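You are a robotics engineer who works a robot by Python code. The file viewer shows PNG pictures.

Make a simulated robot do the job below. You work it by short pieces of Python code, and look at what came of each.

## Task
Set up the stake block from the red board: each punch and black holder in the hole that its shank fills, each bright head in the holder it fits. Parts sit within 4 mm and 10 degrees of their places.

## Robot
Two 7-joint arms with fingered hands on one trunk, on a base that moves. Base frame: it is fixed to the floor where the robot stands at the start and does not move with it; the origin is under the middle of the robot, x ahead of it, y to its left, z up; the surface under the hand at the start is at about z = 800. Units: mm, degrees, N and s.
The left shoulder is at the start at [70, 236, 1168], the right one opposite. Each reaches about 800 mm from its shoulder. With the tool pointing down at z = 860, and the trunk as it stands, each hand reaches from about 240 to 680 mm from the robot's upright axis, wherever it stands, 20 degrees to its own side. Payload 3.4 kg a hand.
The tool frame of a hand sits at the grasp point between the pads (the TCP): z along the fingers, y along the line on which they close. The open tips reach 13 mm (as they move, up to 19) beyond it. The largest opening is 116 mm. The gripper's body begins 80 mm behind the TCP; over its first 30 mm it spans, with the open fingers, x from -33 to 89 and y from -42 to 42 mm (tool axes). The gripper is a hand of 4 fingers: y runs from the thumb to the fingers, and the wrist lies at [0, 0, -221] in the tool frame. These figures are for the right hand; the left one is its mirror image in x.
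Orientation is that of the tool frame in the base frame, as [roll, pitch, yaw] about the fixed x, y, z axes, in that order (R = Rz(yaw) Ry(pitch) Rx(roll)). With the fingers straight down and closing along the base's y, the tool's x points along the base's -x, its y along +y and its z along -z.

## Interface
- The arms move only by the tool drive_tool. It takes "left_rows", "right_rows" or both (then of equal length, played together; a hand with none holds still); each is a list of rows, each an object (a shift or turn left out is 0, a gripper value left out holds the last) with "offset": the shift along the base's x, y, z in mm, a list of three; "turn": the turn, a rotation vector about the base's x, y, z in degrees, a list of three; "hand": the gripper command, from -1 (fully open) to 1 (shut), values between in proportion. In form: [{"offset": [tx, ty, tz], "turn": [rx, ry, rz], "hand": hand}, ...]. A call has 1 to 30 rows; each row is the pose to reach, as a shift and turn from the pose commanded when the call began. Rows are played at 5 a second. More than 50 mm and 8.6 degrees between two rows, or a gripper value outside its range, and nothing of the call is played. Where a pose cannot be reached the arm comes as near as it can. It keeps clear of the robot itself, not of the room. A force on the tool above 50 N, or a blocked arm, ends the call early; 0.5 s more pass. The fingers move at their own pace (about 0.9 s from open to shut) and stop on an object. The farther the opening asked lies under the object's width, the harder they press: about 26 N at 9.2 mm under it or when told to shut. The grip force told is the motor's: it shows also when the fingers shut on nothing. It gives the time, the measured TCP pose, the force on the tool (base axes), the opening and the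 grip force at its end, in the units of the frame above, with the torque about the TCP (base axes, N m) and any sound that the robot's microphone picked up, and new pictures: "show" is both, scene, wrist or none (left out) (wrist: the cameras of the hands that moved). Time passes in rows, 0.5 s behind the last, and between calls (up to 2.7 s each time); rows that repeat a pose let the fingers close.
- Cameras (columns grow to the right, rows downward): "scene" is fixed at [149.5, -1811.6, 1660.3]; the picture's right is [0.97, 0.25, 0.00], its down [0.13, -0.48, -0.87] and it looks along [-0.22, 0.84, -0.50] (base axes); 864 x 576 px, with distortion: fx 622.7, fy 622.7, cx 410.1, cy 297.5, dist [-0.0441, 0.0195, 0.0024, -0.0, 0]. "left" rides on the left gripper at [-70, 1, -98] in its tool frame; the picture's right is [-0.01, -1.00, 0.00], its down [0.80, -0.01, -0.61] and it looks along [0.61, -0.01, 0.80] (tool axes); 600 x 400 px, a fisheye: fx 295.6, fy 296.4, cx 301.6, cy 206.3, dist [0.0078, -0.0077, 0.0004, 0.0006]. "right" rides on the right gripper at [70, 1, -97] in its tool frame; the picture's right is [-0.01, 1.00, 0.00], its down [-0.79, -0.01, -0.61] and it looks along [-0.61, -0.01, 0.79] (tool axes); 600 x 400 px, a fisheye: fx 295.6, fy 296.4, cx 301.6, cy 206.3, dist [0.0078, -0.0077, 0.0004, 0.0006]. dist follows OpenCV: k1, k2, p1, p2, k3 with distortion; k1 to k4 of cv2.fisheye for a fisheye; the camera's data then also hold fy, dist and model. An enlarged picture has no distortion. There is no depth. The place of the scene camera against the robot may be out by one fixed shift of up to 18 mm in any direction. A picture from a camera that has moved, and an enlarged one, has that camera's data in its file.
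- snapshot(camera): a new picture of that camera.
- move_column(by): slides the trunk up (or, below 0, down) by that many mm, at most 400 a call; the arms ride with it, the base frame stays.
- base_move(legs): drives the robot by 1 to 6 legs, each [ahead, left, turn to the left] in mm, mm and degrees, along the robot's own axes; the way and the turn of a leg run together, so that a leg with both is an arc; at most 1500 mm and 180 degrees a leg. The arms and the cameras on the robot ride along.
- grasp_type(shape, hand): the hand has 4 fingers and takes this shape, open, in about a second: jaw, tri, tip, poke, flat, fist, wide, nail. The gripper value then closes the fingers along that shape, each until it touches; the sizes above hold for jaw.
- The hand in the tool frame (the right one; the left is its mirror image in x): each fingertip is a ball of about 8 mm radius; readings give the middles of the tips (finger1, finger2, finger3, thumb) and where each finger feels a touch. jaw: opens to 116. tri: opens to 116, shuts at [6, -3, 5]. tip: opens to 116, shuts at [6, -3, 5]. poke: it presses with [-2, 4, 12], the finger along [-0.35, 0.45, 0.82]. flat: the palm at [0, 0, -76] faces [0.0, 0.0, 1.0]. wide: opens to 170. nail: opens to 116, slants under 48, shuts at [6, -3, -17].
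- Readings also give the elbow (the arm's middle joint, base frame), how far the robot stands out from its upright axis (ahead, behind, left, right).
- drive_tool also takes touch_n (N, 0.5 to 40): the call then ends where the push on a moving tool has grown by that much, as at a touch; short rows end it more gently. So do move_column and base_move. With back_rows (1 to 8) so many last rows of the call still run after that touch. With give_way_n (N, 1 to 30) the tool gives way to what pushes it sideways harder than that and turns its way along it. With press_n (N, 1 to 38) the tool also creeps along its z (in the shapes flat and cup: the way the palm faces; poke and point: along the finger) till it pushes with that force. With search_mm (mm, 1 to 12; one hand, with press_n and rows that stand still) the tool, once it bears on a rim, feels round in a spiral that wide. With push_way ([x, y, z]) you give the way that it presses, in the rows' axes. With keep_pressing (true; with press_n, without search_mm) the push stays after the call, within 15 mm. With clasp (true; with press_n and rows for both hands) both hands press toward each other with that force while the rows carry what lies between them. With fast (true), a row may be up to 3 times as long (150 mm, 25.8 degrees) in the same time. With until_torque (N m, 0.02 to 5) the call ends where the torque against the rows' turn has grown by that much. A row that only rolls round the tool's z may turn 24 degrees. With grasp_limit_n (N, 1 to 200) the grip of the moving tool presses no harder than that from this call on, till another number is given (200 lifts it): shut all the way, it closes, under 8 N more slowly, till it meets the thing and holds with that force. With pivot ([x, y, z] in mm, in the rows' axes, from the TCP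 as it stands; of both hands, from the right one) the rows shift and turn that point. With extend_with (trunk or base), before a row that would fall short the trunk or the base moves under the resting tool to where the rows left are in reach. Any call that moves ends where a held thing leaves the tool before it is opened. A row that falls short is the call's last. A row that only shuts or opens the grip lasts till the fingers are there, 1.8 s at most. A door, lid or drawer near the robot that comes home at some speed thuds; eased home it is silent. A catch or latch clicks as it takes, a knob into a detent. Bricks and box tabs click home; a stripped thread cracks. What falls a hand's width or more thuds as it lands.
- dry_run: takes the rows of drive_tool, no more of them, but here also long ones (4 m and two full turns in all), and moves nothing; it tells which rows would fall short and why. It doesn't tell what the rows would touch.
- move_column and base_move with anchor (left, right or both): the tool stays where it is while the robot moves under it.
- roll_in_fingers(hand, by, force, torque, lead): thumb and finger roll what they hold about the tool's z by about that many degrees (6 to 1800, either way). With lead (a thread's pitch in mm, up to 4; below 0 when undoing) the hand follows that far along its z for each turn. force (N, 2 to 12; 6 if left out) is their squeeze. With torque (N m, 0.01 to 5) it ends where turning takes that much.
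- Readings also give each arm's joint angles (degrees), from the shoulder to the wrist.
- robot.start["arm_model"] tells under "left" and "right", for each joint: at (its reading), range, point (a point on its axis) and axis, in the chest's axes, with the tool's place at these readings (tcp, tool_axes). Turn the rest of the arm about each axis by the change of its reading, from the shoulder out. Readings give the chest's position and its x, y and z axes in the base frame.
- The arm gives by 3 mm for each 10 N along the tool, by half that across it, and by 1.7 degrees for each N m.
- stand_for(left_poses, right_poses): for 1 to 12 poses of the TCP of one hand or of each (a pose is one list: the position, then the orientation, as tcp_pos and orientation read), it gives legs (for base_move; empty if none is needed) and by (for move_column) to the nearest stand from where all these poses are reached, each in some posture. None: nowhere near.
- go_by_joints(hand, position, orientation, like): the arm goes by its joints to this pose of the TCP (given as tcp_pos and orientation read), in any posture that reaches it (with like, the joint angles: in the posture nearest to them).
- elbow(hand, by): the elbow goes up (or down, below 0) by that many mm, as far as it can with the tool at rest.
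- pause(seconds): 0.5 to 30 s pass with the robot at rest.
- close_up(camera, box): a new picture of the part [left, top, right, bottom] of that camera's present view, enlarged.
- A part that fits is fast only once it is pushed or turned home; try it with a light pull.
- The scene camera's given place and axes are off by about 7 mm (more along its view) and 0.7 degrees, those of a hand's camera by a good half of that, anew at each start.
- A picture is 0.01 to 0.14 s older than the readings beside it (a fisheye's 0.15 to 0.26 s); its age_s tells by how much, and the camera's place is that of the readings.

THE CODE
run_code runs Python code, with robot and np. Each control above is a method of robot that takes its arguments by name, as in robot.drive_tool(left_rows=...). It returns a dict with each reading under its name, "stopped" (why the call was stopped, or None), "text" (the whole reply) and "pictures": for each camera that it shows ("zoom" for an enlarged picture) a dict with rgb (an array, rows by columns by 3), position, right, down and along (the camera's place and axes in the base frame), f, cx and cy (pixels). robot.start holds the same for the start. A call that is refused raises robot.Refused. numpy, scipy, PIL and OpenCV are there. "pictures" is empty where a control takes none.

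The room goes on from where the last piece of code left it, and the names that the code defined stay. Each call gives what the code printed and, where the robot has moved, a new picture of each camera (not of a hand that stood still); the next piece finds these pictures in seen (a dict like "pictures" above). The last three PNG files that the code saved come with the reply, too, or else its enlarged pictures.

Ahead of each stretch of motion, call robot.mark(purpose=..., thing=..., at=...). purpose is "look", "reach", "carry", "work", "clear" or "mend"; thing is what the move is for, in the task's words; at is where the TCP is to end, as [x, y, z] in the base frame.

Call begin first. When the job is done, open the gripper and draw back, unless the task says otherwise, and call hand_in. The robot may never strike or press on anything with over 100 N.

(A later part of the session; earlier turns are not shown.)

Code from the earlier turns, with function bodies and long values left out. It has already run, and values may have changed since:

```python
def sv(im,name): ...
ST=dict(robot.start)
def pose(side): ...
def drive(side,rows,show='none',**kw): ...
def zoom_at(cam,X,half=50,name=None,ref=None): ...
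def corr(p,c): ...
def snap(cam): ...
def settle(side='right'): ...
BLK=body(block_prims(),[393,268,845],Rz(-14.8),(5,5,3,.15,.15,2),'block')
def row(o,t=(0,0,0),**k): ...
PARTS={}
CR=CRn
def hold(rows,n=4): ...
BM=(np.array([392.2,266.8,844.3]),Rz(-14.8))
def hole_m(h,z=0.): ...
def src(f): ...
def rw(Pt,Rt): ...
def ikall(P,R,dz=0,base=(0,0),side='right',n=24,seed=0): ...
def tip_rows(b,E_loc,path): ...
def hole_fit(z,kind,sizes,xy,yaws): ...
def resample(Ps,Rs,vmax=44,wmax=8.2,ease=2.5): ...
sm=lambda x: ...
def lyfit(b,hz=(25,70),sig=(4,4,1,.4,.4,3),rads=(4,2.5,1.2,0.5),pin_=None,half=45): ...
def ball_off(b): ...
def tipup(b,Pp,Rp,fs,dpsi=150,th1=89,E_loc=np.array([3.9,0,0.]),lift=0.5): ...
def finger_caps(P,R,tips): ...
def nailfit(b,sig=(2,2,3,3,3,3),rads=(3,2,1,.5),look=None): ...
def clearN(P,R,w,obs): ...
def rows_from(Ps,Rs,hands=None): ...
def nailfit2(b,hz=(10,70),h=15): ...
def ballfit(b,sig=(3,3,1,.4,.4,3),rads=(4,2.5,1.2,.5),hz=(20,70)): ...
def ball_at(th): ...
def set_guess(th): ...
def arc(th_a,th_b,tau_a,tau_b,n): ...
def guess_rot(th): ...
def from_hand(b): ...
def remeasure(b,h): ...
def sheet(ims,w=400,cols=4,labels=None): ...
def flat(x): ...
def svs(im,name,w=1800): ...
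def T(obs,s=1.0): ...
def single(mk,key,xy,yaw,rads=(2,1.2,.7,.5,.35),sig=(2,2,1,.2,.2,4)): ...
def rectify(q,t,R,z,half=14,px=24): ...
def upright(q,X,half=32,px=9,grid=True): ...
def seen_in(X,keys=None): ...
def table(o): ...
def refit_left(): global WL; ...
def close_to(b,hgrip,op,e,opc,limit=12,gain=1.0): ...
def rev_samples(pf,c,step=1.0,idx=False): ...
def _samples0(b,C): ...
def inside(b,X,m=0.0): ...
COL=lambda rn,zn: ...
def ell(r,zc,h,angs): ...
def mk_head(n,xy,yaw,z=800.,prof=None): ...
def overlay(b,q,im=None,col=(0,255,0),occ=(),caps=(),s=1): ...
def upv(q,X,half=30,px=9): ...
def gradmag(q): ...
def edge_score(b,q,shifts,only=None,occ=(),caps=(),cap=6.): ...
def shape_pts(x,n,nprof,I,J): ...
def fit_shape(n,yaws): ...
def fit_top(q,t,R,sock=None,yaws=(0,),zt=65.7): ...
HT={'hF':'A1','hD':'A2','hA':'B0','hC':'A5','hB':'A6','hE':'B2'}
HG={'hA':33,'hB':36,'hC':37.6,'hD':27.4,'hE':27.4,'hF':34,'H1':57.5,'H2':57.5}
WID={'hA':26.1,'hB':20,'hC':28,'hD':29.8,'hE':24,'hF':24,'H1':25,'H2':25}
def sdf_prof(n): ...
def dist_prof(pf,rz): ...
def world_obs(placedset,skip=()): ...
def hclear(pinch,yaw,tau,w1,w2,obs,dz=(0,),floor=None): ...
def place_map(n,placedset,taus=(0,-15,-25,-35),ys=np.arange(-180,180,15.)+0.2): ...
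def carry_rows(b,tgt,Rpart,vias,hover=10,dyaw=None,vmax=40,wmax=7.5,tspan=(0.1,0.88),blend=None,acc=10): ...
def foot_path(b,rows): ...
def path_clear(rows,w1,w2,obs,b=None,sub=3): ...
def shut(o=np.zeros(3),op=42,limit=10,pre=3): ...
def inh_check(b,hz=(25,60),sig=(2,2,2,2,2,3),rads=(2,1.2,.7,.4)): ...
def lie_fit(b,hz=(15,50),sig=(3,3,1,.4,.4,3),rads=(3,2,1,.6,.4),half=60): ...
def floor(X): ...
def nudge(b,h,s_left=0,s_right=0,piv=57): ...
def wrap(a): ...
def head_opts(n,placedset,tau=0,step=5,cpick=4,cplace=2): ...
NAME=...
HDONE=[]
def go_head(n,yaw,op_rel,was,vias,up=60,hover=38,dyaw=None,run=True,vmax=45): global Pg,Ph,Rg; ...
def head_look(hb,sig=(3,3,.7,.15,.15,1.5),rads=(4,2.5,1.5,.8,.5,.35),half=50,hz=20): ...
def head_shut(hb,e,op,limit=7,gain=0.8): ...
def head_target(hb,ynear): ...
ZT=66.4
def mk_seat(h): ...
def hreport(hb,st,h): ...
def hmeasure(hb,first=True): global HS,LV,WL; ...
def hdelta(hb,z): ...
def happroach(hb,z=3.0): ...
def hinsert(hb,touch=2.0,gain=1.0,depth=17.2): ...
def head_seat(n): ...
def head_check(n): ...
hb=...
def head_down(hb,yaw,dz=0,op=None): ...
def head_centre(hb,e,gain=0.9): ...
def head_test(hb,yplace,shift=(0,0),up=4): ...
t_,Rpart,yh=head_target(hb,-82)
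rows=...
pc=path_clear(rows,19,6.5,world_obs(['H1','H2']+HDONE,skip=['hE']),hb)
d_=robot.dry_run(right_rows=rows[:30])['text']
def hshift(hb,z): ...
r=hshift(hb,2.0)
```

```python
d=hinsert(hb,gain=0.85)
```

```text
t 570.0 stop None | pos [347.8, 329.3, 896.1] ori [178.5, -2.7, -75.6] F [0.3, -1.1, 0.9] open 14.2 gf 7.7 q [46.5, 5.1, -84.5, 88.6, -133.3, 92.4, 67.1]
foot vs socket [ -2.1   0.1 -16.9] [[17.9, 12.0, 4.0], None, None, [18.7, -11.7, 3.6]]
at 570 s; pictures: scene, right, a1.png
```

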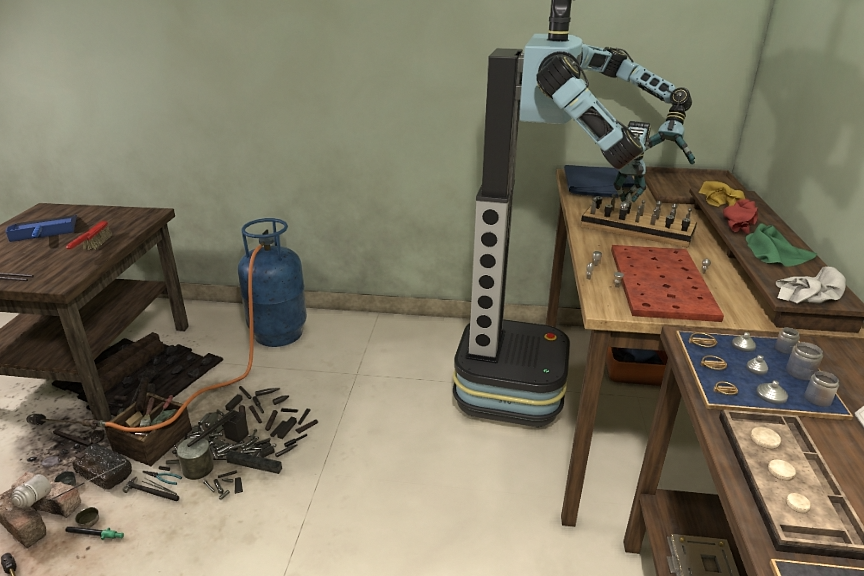

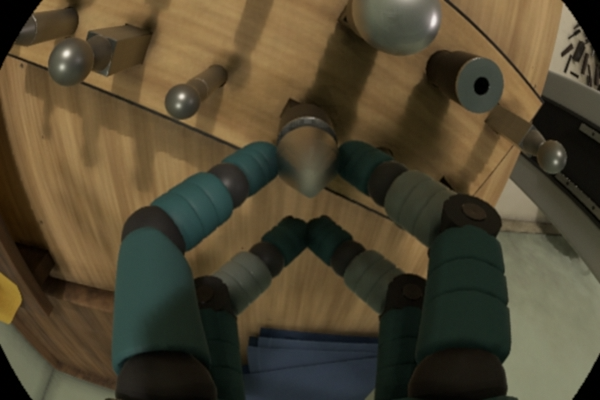

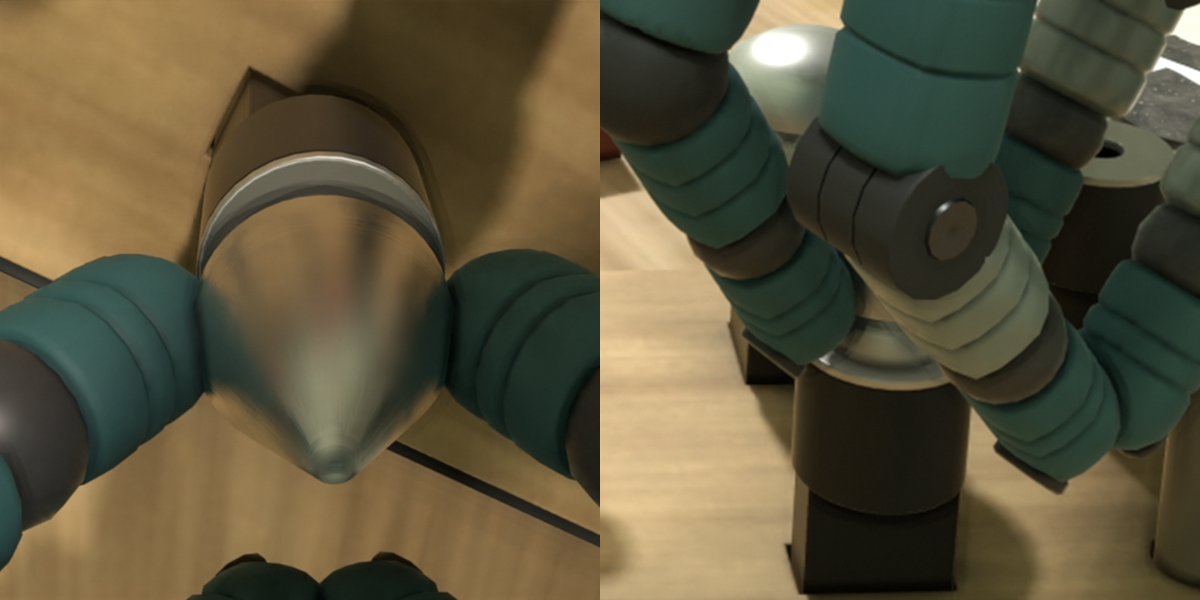

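```python
head_seat('hE')
r=go_head('hF',10,33,NAME['hE'],[[440,160,955]],up=55,hover=40)
if r: hb=PARTS['hF']; hb['t'][2]=800.5; e=head_look(hb); sv(head_check('hE'),'a2.png')
```

```text
16 [ 4  6 14 24 30 40 41 41 51 67 83 76 55 44 33 27] every row is in reach
right fingertips at the last pose, as 
t 575.7 stop None | pos [555.4, -16.4, 879.1] ori [-179.8, 0.0, 9.3] F [0.2, 0.6, 0.1] open 41.0 gf 0.0 q [58.8, 38.1, -79.5, 61.5, -107.3, 70.4, -75.2]
v0/part n108 med0.04 in100%
hF [571.09 -12.73 799.85] shift [-0.33 -0.09 -0.65] yaw -4.5 tilt [ 0.1 -0. ] off pinch (tool) [-2.19 -0.91 41.65] [0.07 0.03 0.18 0.12 0.11 0.01]
v0/seat n38 med0.03 in95% | v0/set n104 med0.07 in99%
hE collar over holder top [ 0.1  -0.01 -0.14] tilt [ 0.1 -0. ]
at 576 s; pictures: scene, right, a1.png, a2.png
```

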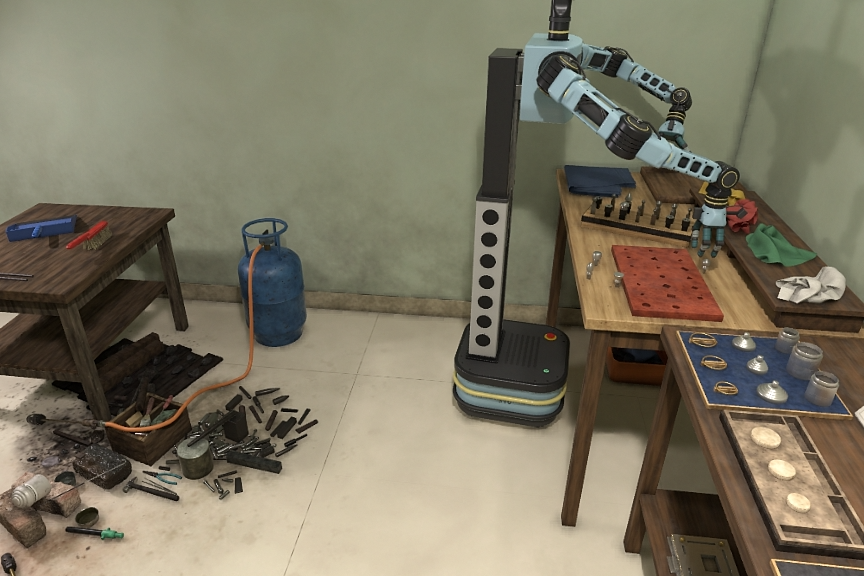

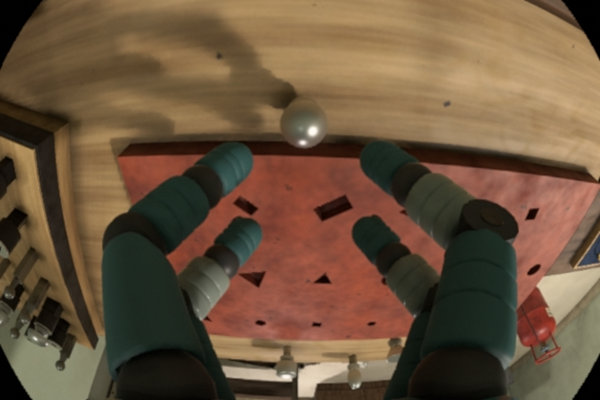

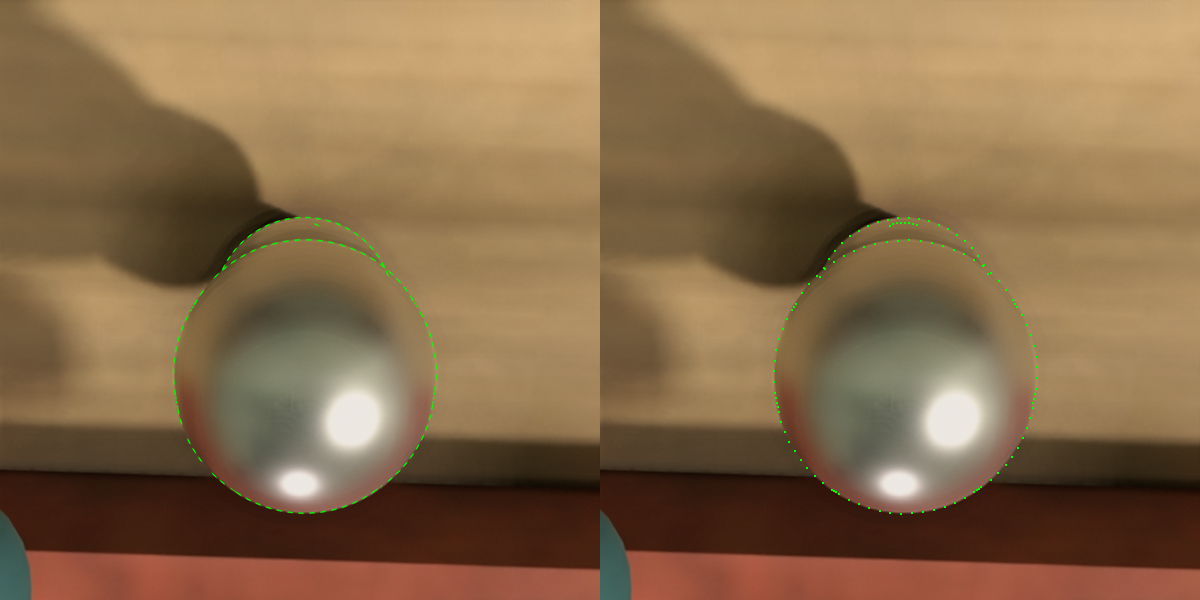

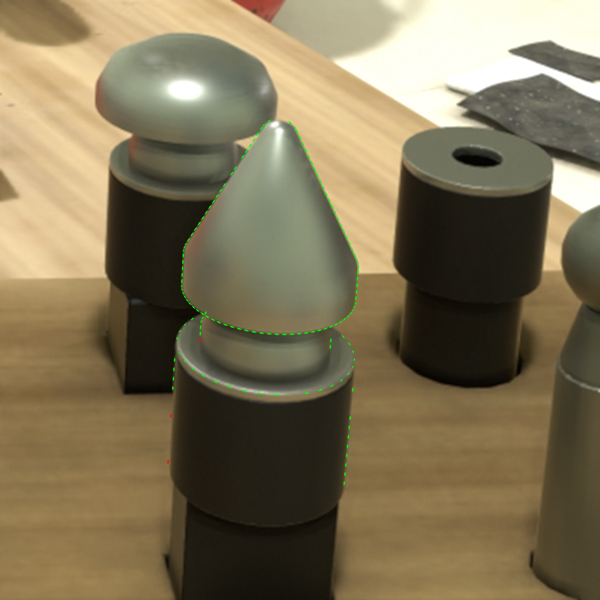

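```python
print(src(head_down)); print(WID['hF'],HG['hF'],pose('right')[0])
head_down(hb,10)
e=head_look(hb,rads=(3,2,1,.6,.35),half=70)
```

```text
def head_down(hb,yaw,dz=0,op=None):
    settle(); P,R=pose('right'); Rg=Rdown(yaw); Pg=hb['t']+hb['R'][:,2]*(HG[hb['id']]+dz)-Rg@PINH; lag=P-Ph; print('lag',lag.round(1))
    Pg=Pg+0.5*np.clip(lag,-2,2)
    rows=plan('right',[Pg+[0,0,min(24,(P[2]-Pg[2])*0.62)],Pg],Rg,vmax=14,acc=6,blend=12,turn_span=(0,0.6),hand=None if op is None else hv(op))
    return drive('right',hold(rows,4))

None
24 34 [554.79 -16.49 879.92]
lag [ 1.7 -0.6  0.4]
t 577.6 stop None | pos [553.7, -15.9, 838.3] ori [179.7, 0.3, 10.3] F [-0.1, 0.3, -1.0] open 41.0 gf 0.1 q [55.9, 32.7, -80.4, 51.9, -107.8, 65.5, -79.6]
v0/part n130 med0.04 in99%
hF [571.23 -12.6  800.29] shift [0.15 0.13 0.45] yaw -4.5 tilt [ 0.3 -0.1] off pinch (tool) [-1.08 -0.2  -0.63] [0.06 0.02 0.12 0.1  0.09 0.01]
at 578 s; pictures: scene, right, a1.png
```

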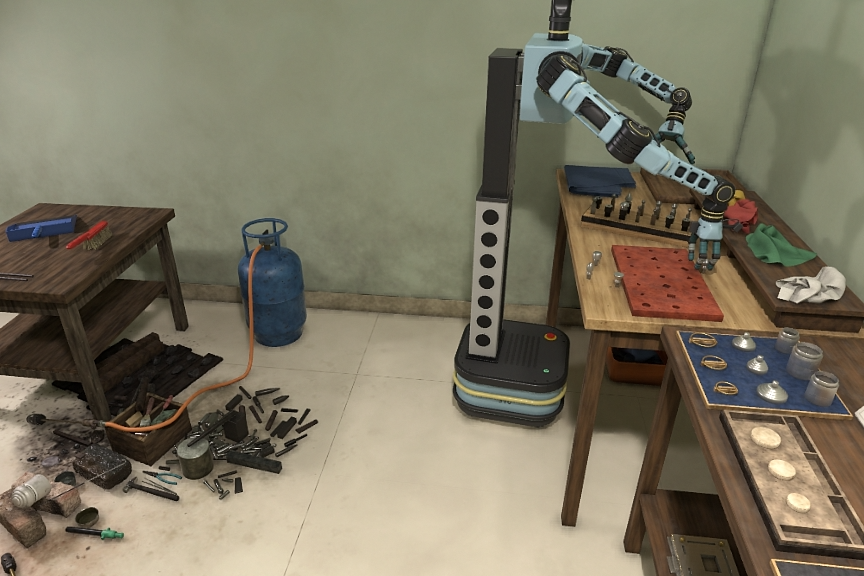

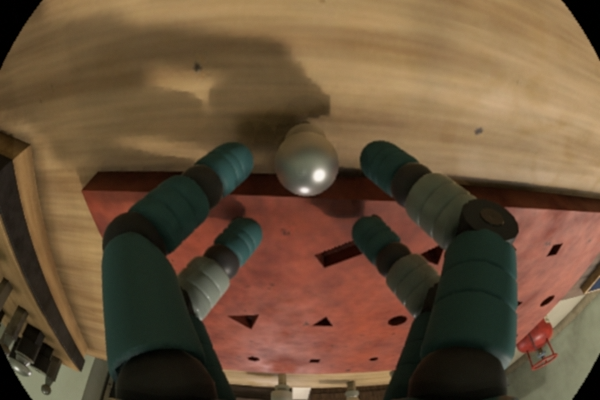

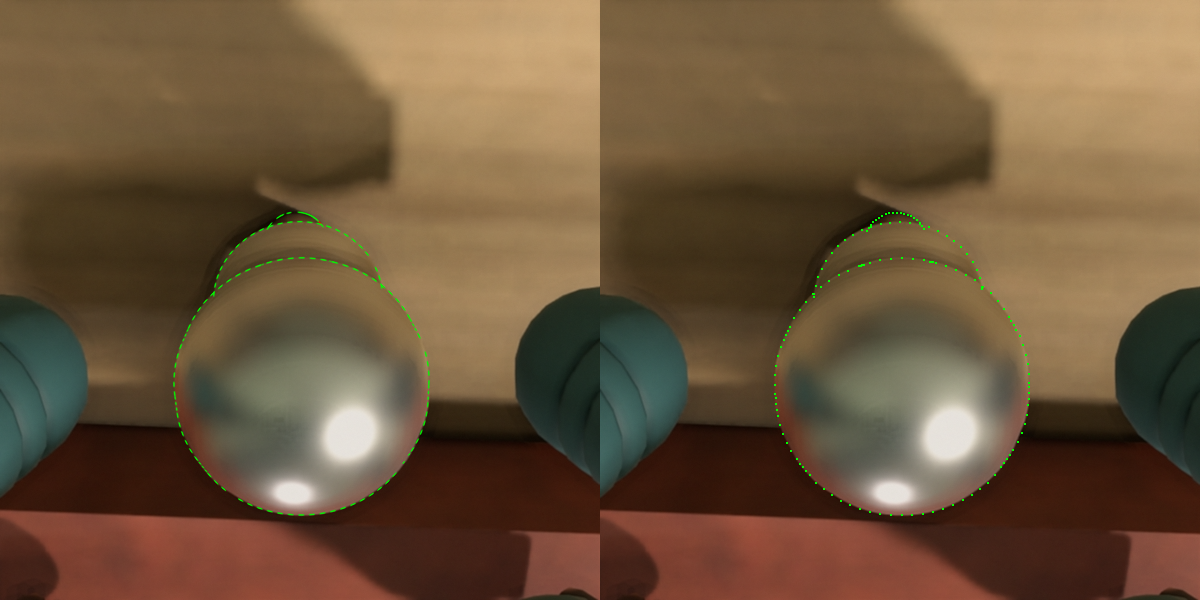

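```python
e=head_centre(hb,e); print(ST['right_fingertips'])
```

```text
t 579.6 stop None | pos [552.4, -14.4, 840.1] ori [179.7, 0.3, 10.3] F [0.0, 1.4, -0.5] open 31.2 gf 0.0 q [55.9, 33.3, -80.5, 53.3, -107.9, 65.6, -78.8]
v0/part n113 med0.04 in100%
hF [571.56 -12.97 801.57] shift [ 0.33 -0.37  1.28] yaw -4.5 tilt [0.3 0. ] off pinch (tool) [0.61 0.67 0.77] [0.06 0.03 0.13 0.11 0.1  0.01]
[[19.0, 23.0, 5.4], [-18.6, 23.7, 3.2], [-18.4, -24.1, 5.4], [19.2, -24.1, 5.2]]
at 580 s; pictures: scene, right, a1.png
```

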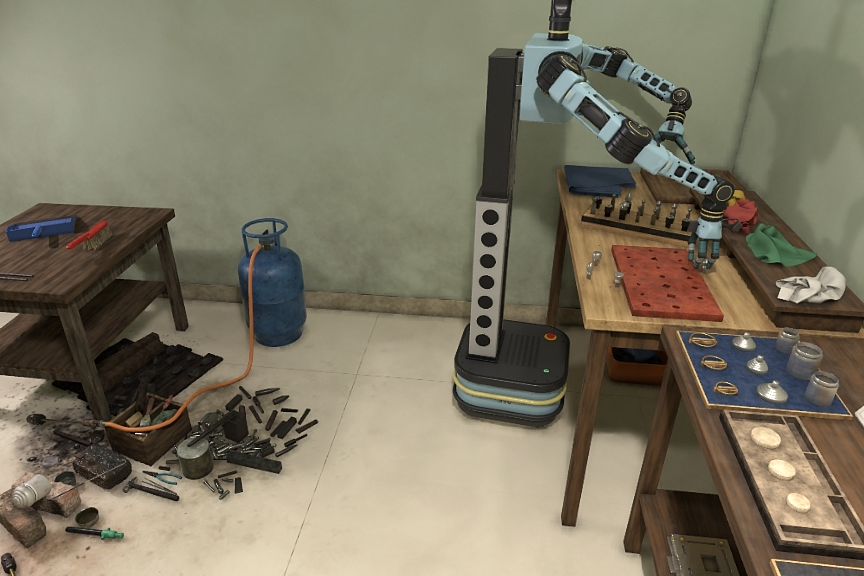

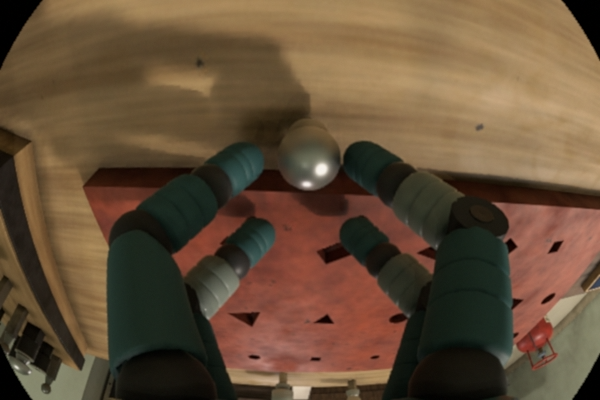

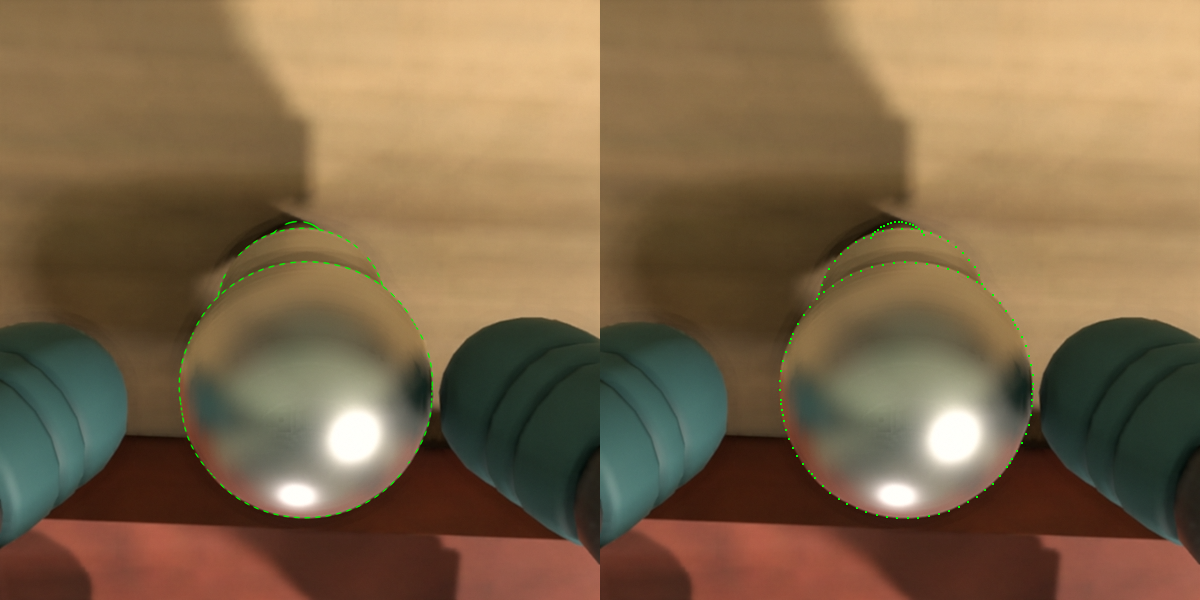

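```python
e=head_look(hb,rads=(2,1,.6,.35),half=70); print(ST['right_fingertips'],pose('right')[0])
q=corr(snap('right'),CR); P,R=pose('right')
import inspect
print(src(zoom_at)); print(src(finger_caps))
```

```text
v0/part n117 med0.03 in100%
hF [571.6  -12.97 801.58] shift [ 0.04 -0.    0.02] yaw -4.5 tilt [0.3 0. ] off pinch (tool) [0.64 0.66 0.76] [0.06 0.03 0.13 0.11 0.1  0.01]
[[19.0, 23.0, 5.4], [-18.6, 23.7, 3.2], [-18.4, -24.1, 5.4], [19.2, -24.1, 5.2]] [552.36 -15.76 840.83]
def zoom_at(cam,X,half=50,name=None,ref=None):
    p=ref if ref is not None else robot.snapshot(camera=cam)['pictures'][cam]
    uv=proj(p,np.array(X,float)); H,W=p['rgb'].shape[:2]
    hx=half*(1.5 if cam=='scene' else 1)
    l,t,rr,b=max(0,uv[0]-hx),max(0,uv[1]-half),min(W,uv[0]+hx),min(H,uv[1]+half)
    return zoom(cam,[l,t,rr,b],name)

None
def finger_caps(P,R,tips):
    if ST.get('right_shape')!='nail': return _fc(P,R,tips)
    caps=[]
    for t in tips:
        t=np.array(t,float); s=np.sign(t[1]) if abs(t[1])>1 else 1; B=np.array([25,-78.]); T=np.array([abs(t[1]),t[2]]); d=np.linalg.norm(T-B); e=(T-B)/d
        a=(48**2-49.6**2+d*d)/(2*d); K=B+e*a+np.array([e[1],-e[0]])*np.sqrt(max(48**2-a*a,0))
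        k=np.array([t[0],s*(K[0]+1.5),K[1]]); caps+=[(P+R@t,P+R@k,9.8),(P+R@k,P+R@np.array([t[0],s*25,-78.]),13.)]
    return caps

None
at 580 s; pictures: a1.png
```

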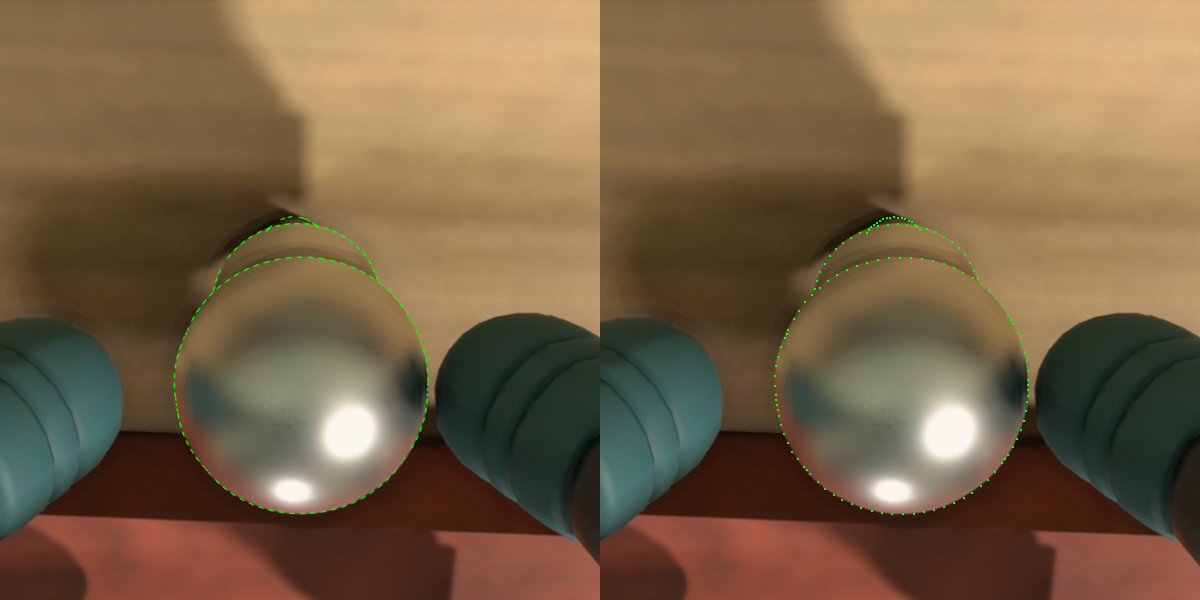

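```python
e2=e.copy(); e2[1]=1.1
e=head_shut(hb,e2,32.5,gain=0.7)
```

```text
t 582.0 stop None | pos [553.0, -15.6, 838.6] ori [179.7, 0.3, 10.3] F [-0.2, -0.7, -0.4] open 14.4 gf 6.9 q [55.9, 32.9, -80.5, 52.4, -107.8, 65.5, -79.3]
tips [[19.2, 17.8, 3.5], [-19.2, 5.8, 2.8], [-19.3, -6.2, 3.6], [19.5, -16.8, 3.7]] touch [[19.4, 12.1, 4.2], None, None, [18.3, -11.7, 3.2]]
v0/part n94 med0.03 in99%
hF [570.27 -13.29 800.65] shift [-1.34 -0.33 -0.93] yaw -4.5 tilt [ 1.1 -0.9] off pinch (tool) [ 0.22  0.3  -1.15] [0.08 0.03 0.15 0.15 0.13 0.01]
at 582 s; pictures: scene, right, a1.png
```

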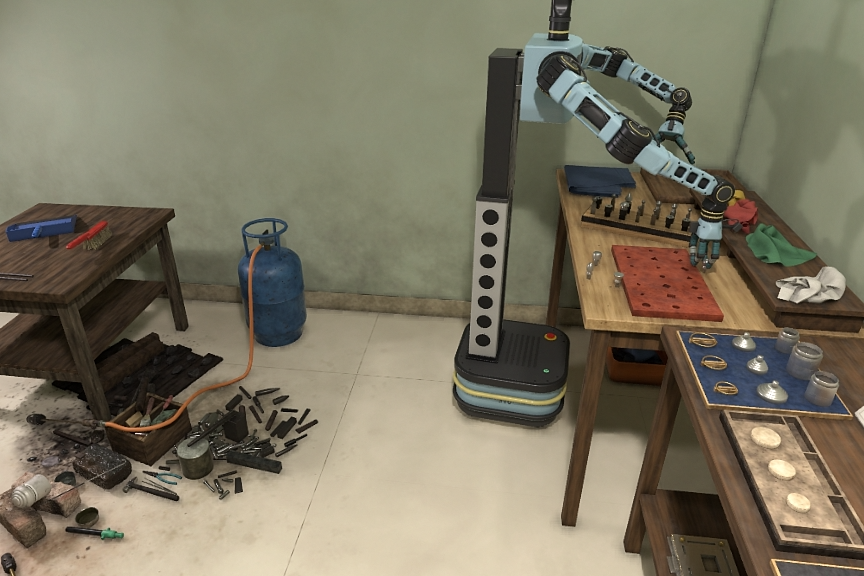

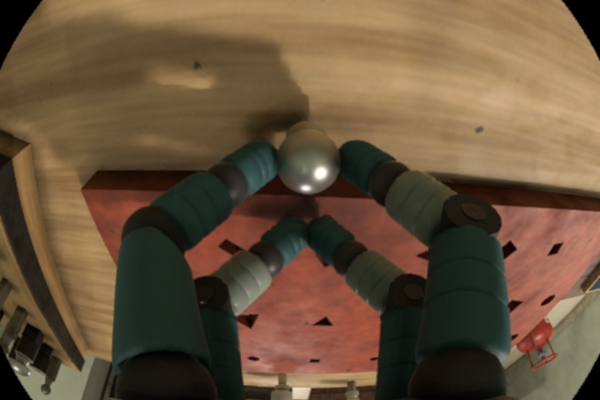

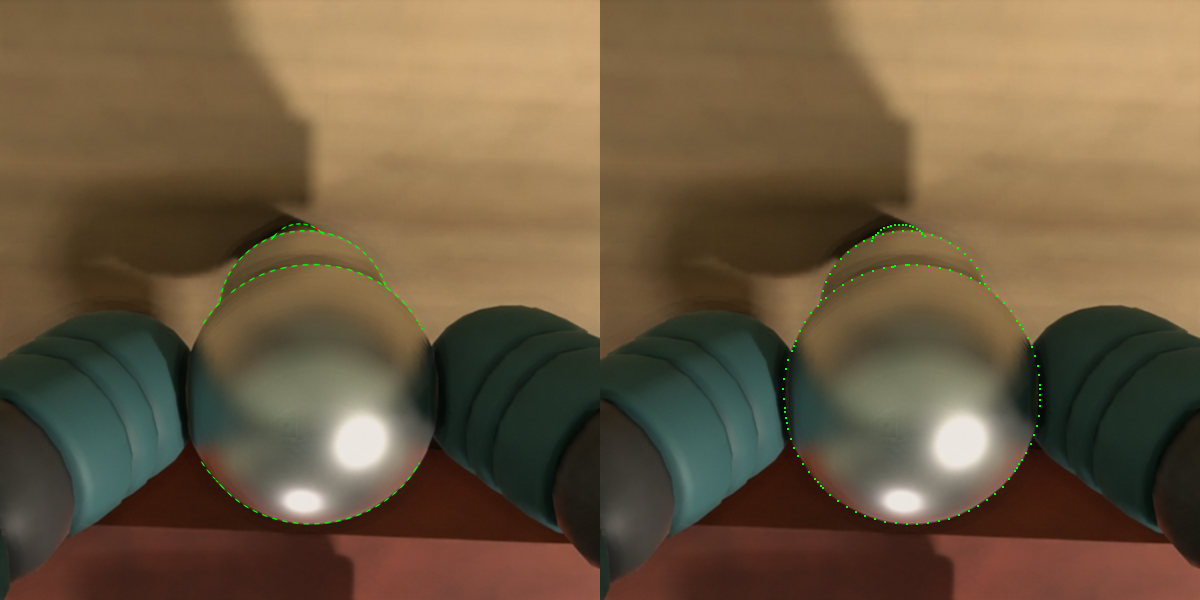

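```python
print(hole_m('A1'),HT['hF'],head_target(hb,50)[2])
head_test(hb,50,shift=(0,0),up=8)
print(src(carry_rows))
```

```text
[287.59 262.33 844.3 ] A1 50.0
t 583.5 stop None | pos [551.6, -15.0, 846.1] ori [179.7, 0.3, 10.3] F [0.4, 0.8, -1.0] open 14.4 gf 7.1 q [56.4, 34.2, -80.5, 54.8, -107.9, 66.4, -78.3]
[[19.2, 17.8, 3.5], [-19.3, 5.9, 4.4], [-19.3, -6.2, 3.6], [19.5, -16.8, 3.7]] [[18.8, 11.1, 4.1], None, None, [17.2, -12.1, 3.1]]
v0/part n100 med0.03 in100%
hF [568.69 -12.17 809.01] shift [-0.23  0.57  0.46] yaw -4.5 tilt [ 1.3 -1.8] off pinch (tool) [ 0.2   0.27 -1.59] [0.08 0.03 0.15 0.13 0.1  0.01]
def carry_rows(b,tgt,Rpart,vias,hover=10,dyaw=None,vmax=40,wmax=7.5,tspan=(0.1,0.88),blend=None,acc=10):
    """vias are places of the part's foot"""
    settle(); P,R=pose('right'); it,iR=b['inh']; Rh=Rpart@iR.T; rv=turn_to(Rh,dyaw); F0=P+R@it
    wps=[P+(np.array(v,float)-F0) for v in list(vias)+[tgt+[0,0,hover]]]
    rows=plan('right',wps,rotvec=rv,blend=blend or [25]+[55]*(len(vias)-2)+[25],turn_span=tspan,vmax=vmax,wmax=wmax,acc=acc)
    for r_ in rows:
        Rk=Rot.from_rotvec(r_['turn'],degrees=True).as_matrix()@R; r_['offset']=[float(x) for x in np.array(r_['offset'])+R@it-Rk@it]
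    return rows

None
at 584 s; pictures: scene, right, a1.png
```

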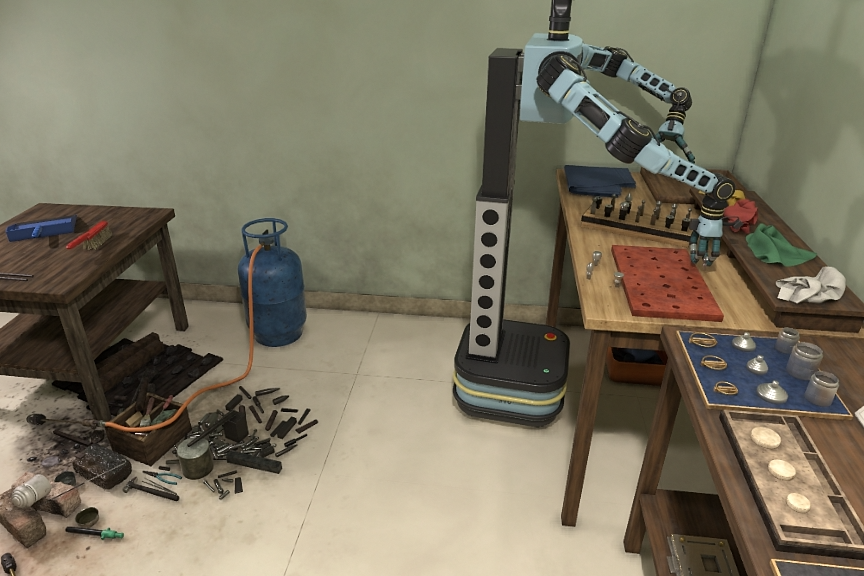

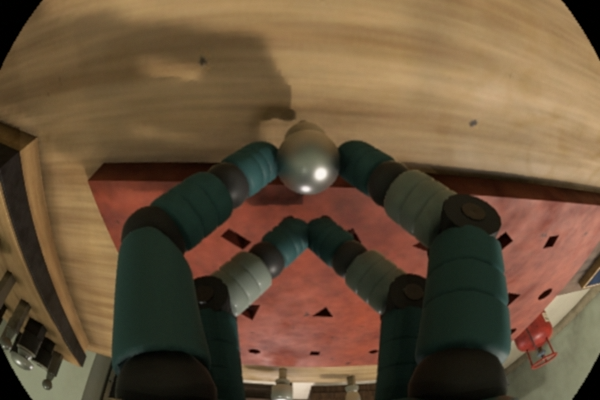

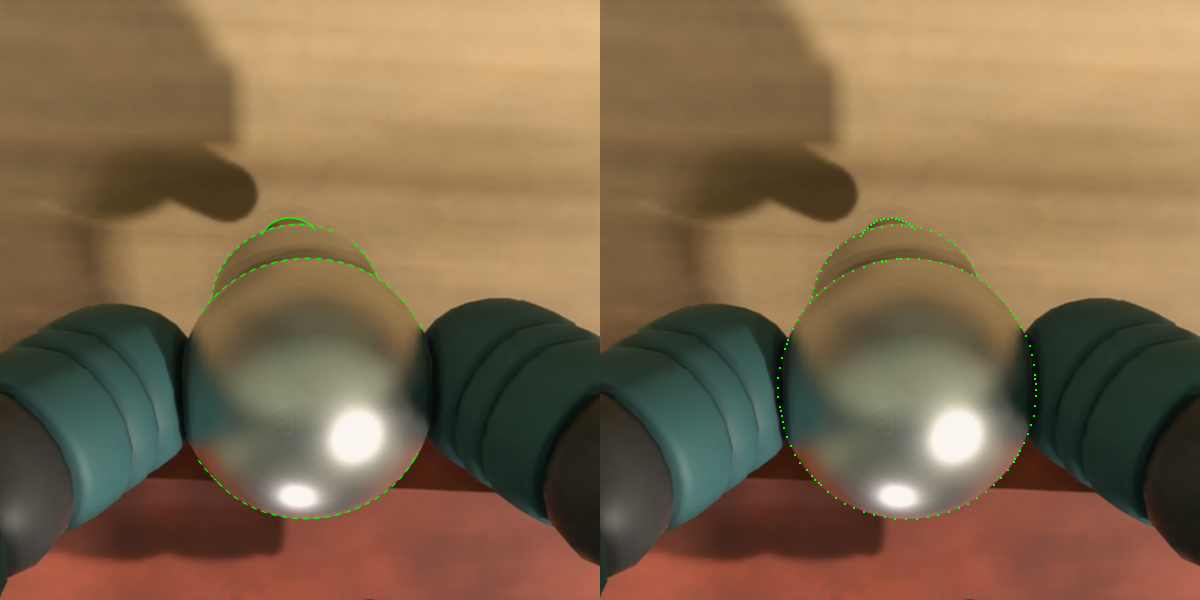

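```python
BLK['t'],BLK['R']=BM[0].copy(),BM[1].copy()
t_,Rpart,yh=head_target(hb,50)
F0=hb['t']
rows=carry_rows(hb,t_,Rpart,[[F0[0]-2,F0[1]+2,850],[400,130,895],[300,235,918],np.r_[t_[:2],912]],hover=9,vmax=27,wmax=6.5,acc=5,tspan=(.12,.85),blend=[22,70,25,10])
pc=path_clear(rows,19,6.5,world_obs(['H1','H2']+HDONE,skip=['hF']),hb)
print(len(rows),pc); print(robot.dry_run(right_rows=rows[:30])['text'][:300])
```

```text
22 [[99 99 99 99 99 99 99 99 99 92 86 80 70 61 47 41 42 44 41 34 27 24]
 [99 99 99 99 99 99 99 99 99 99 97 87 79 63 50 32 24 23 26 22 13  9]]
every row is in reach
right fingertips at the last pose, as now bent (base frame): [[303.0, 252.0, 926.0], [270.0, 231.0, 925.0], [260.0, 238.0, 924.0], [277.0, 274.0, 925.0]]
at 584 s; pictures: scene
```

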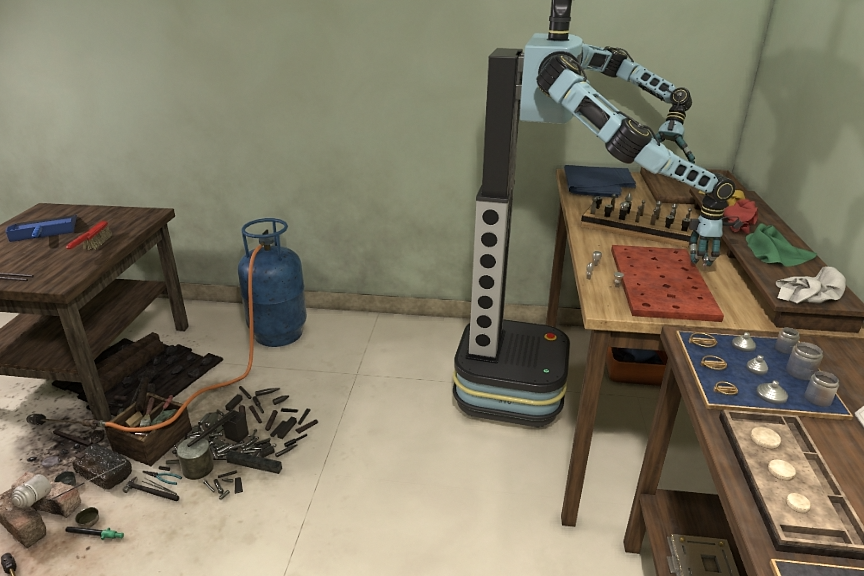

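```python
r=drive('right',hold(rows))
if not r['stopped']:
    print(r.get('right_touch')); hmeasure(hb)
```

```text
t 589.3 stop None | pos [278.0, 251.0, 930.3] ori [178.0, -0.8, 49.6] F [0.0, 0.1, -0.4] open 14.4 gf 6.4 q [53.0, 25.2, -95.8, 121.3, -131.9, 90.7, -41.7]
[[19.0, 12.4, 3.5], None, None, [17.5, -10.6, 3.1]]
v0/seat n50 med0.06 in100% | v0/part n87 med0.03 in100% | v1/seat n79 med0.06 in100% | v1/part n113 med0.04 in100%
foot-socket (block axes) [ 0.55  1.2  10.64] dyaw 0 head tilt [ 1.5 -0.8] | holder top [ 0.31 -0.19 37.97] yaw -0.0 | sd [0.05 0.06 0.14 0.09 0.09 0.01] [0.13 0.15 0.14 0.17 0.15 0.01]
in hand grip pt [19.24  0.4   3.1 ] block [392.9 267.4 844.8]
at 589 s; pictures: scene, right, a1.png
```

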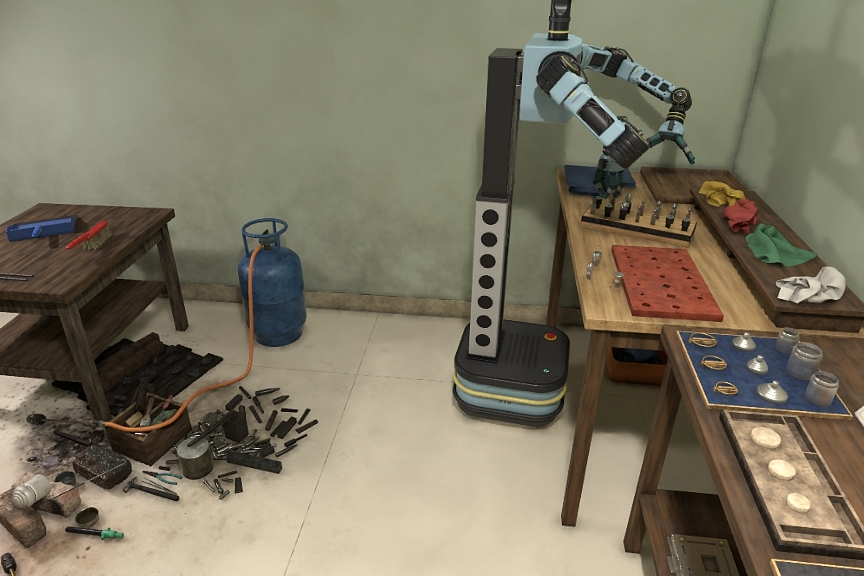

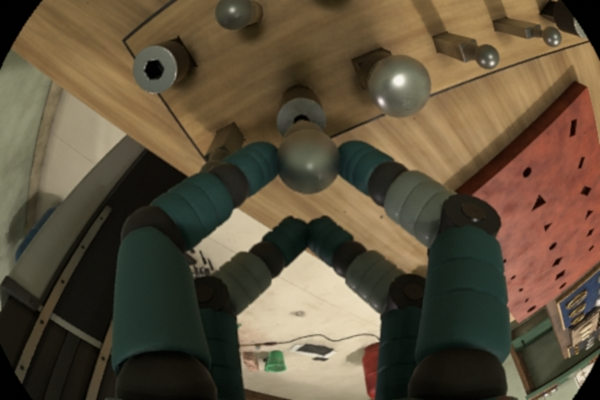

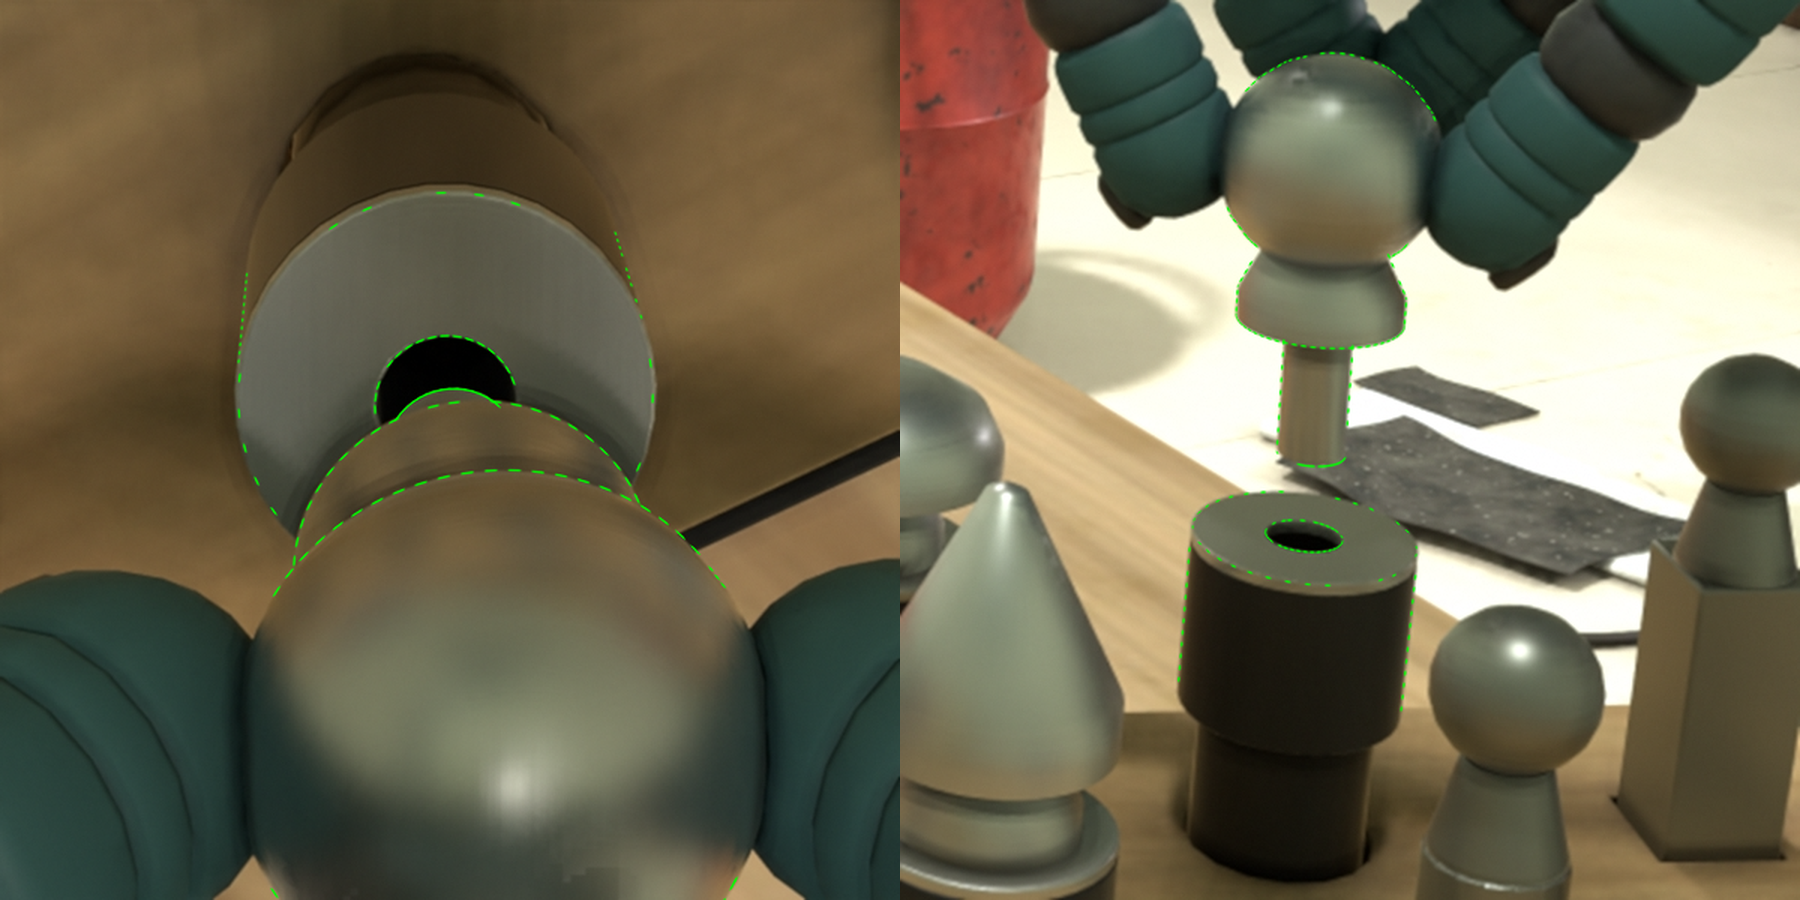

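```python
happroach(hb,3.2); hmeasure(hb,False)
```

```text
move [-1.65 -0.37 -7.45] [-1.02 -1.26  0.  ]
t 590.6 stop None | pos [276.2, 249.2, 920.9] ori [176.1, -1.0, 49.7] F [-0.3, -0.2, -1.9] open 14.4 gf 6.8 q [52.6, 24.3, -97.5, 120.6, -134.4, 91.1, -40.5]
v0/seat n46 med0.07 in100% | v0/part n84 med0.04 in100% | v1/seat n66 med0.05 in100% | v1/part n118 med0.04 in100%
foot-socket (block axes) [ 0.27 -0.36  2.36] dyaw 0 head tilt [-0.2 -0.2] | holder top [ 0.34 -0.17 38.25] yaw -0.0 | sd [0.05 0.07 0.14 0.1  0.09 0.01] [0.14 0.17 0.14 0.18 0.16 0.01]
in hand grip pt [19.35  0.4   2.85] block [392.2 267.3 845.2]
at 591 s; pictures: scene, right, a1.png
```

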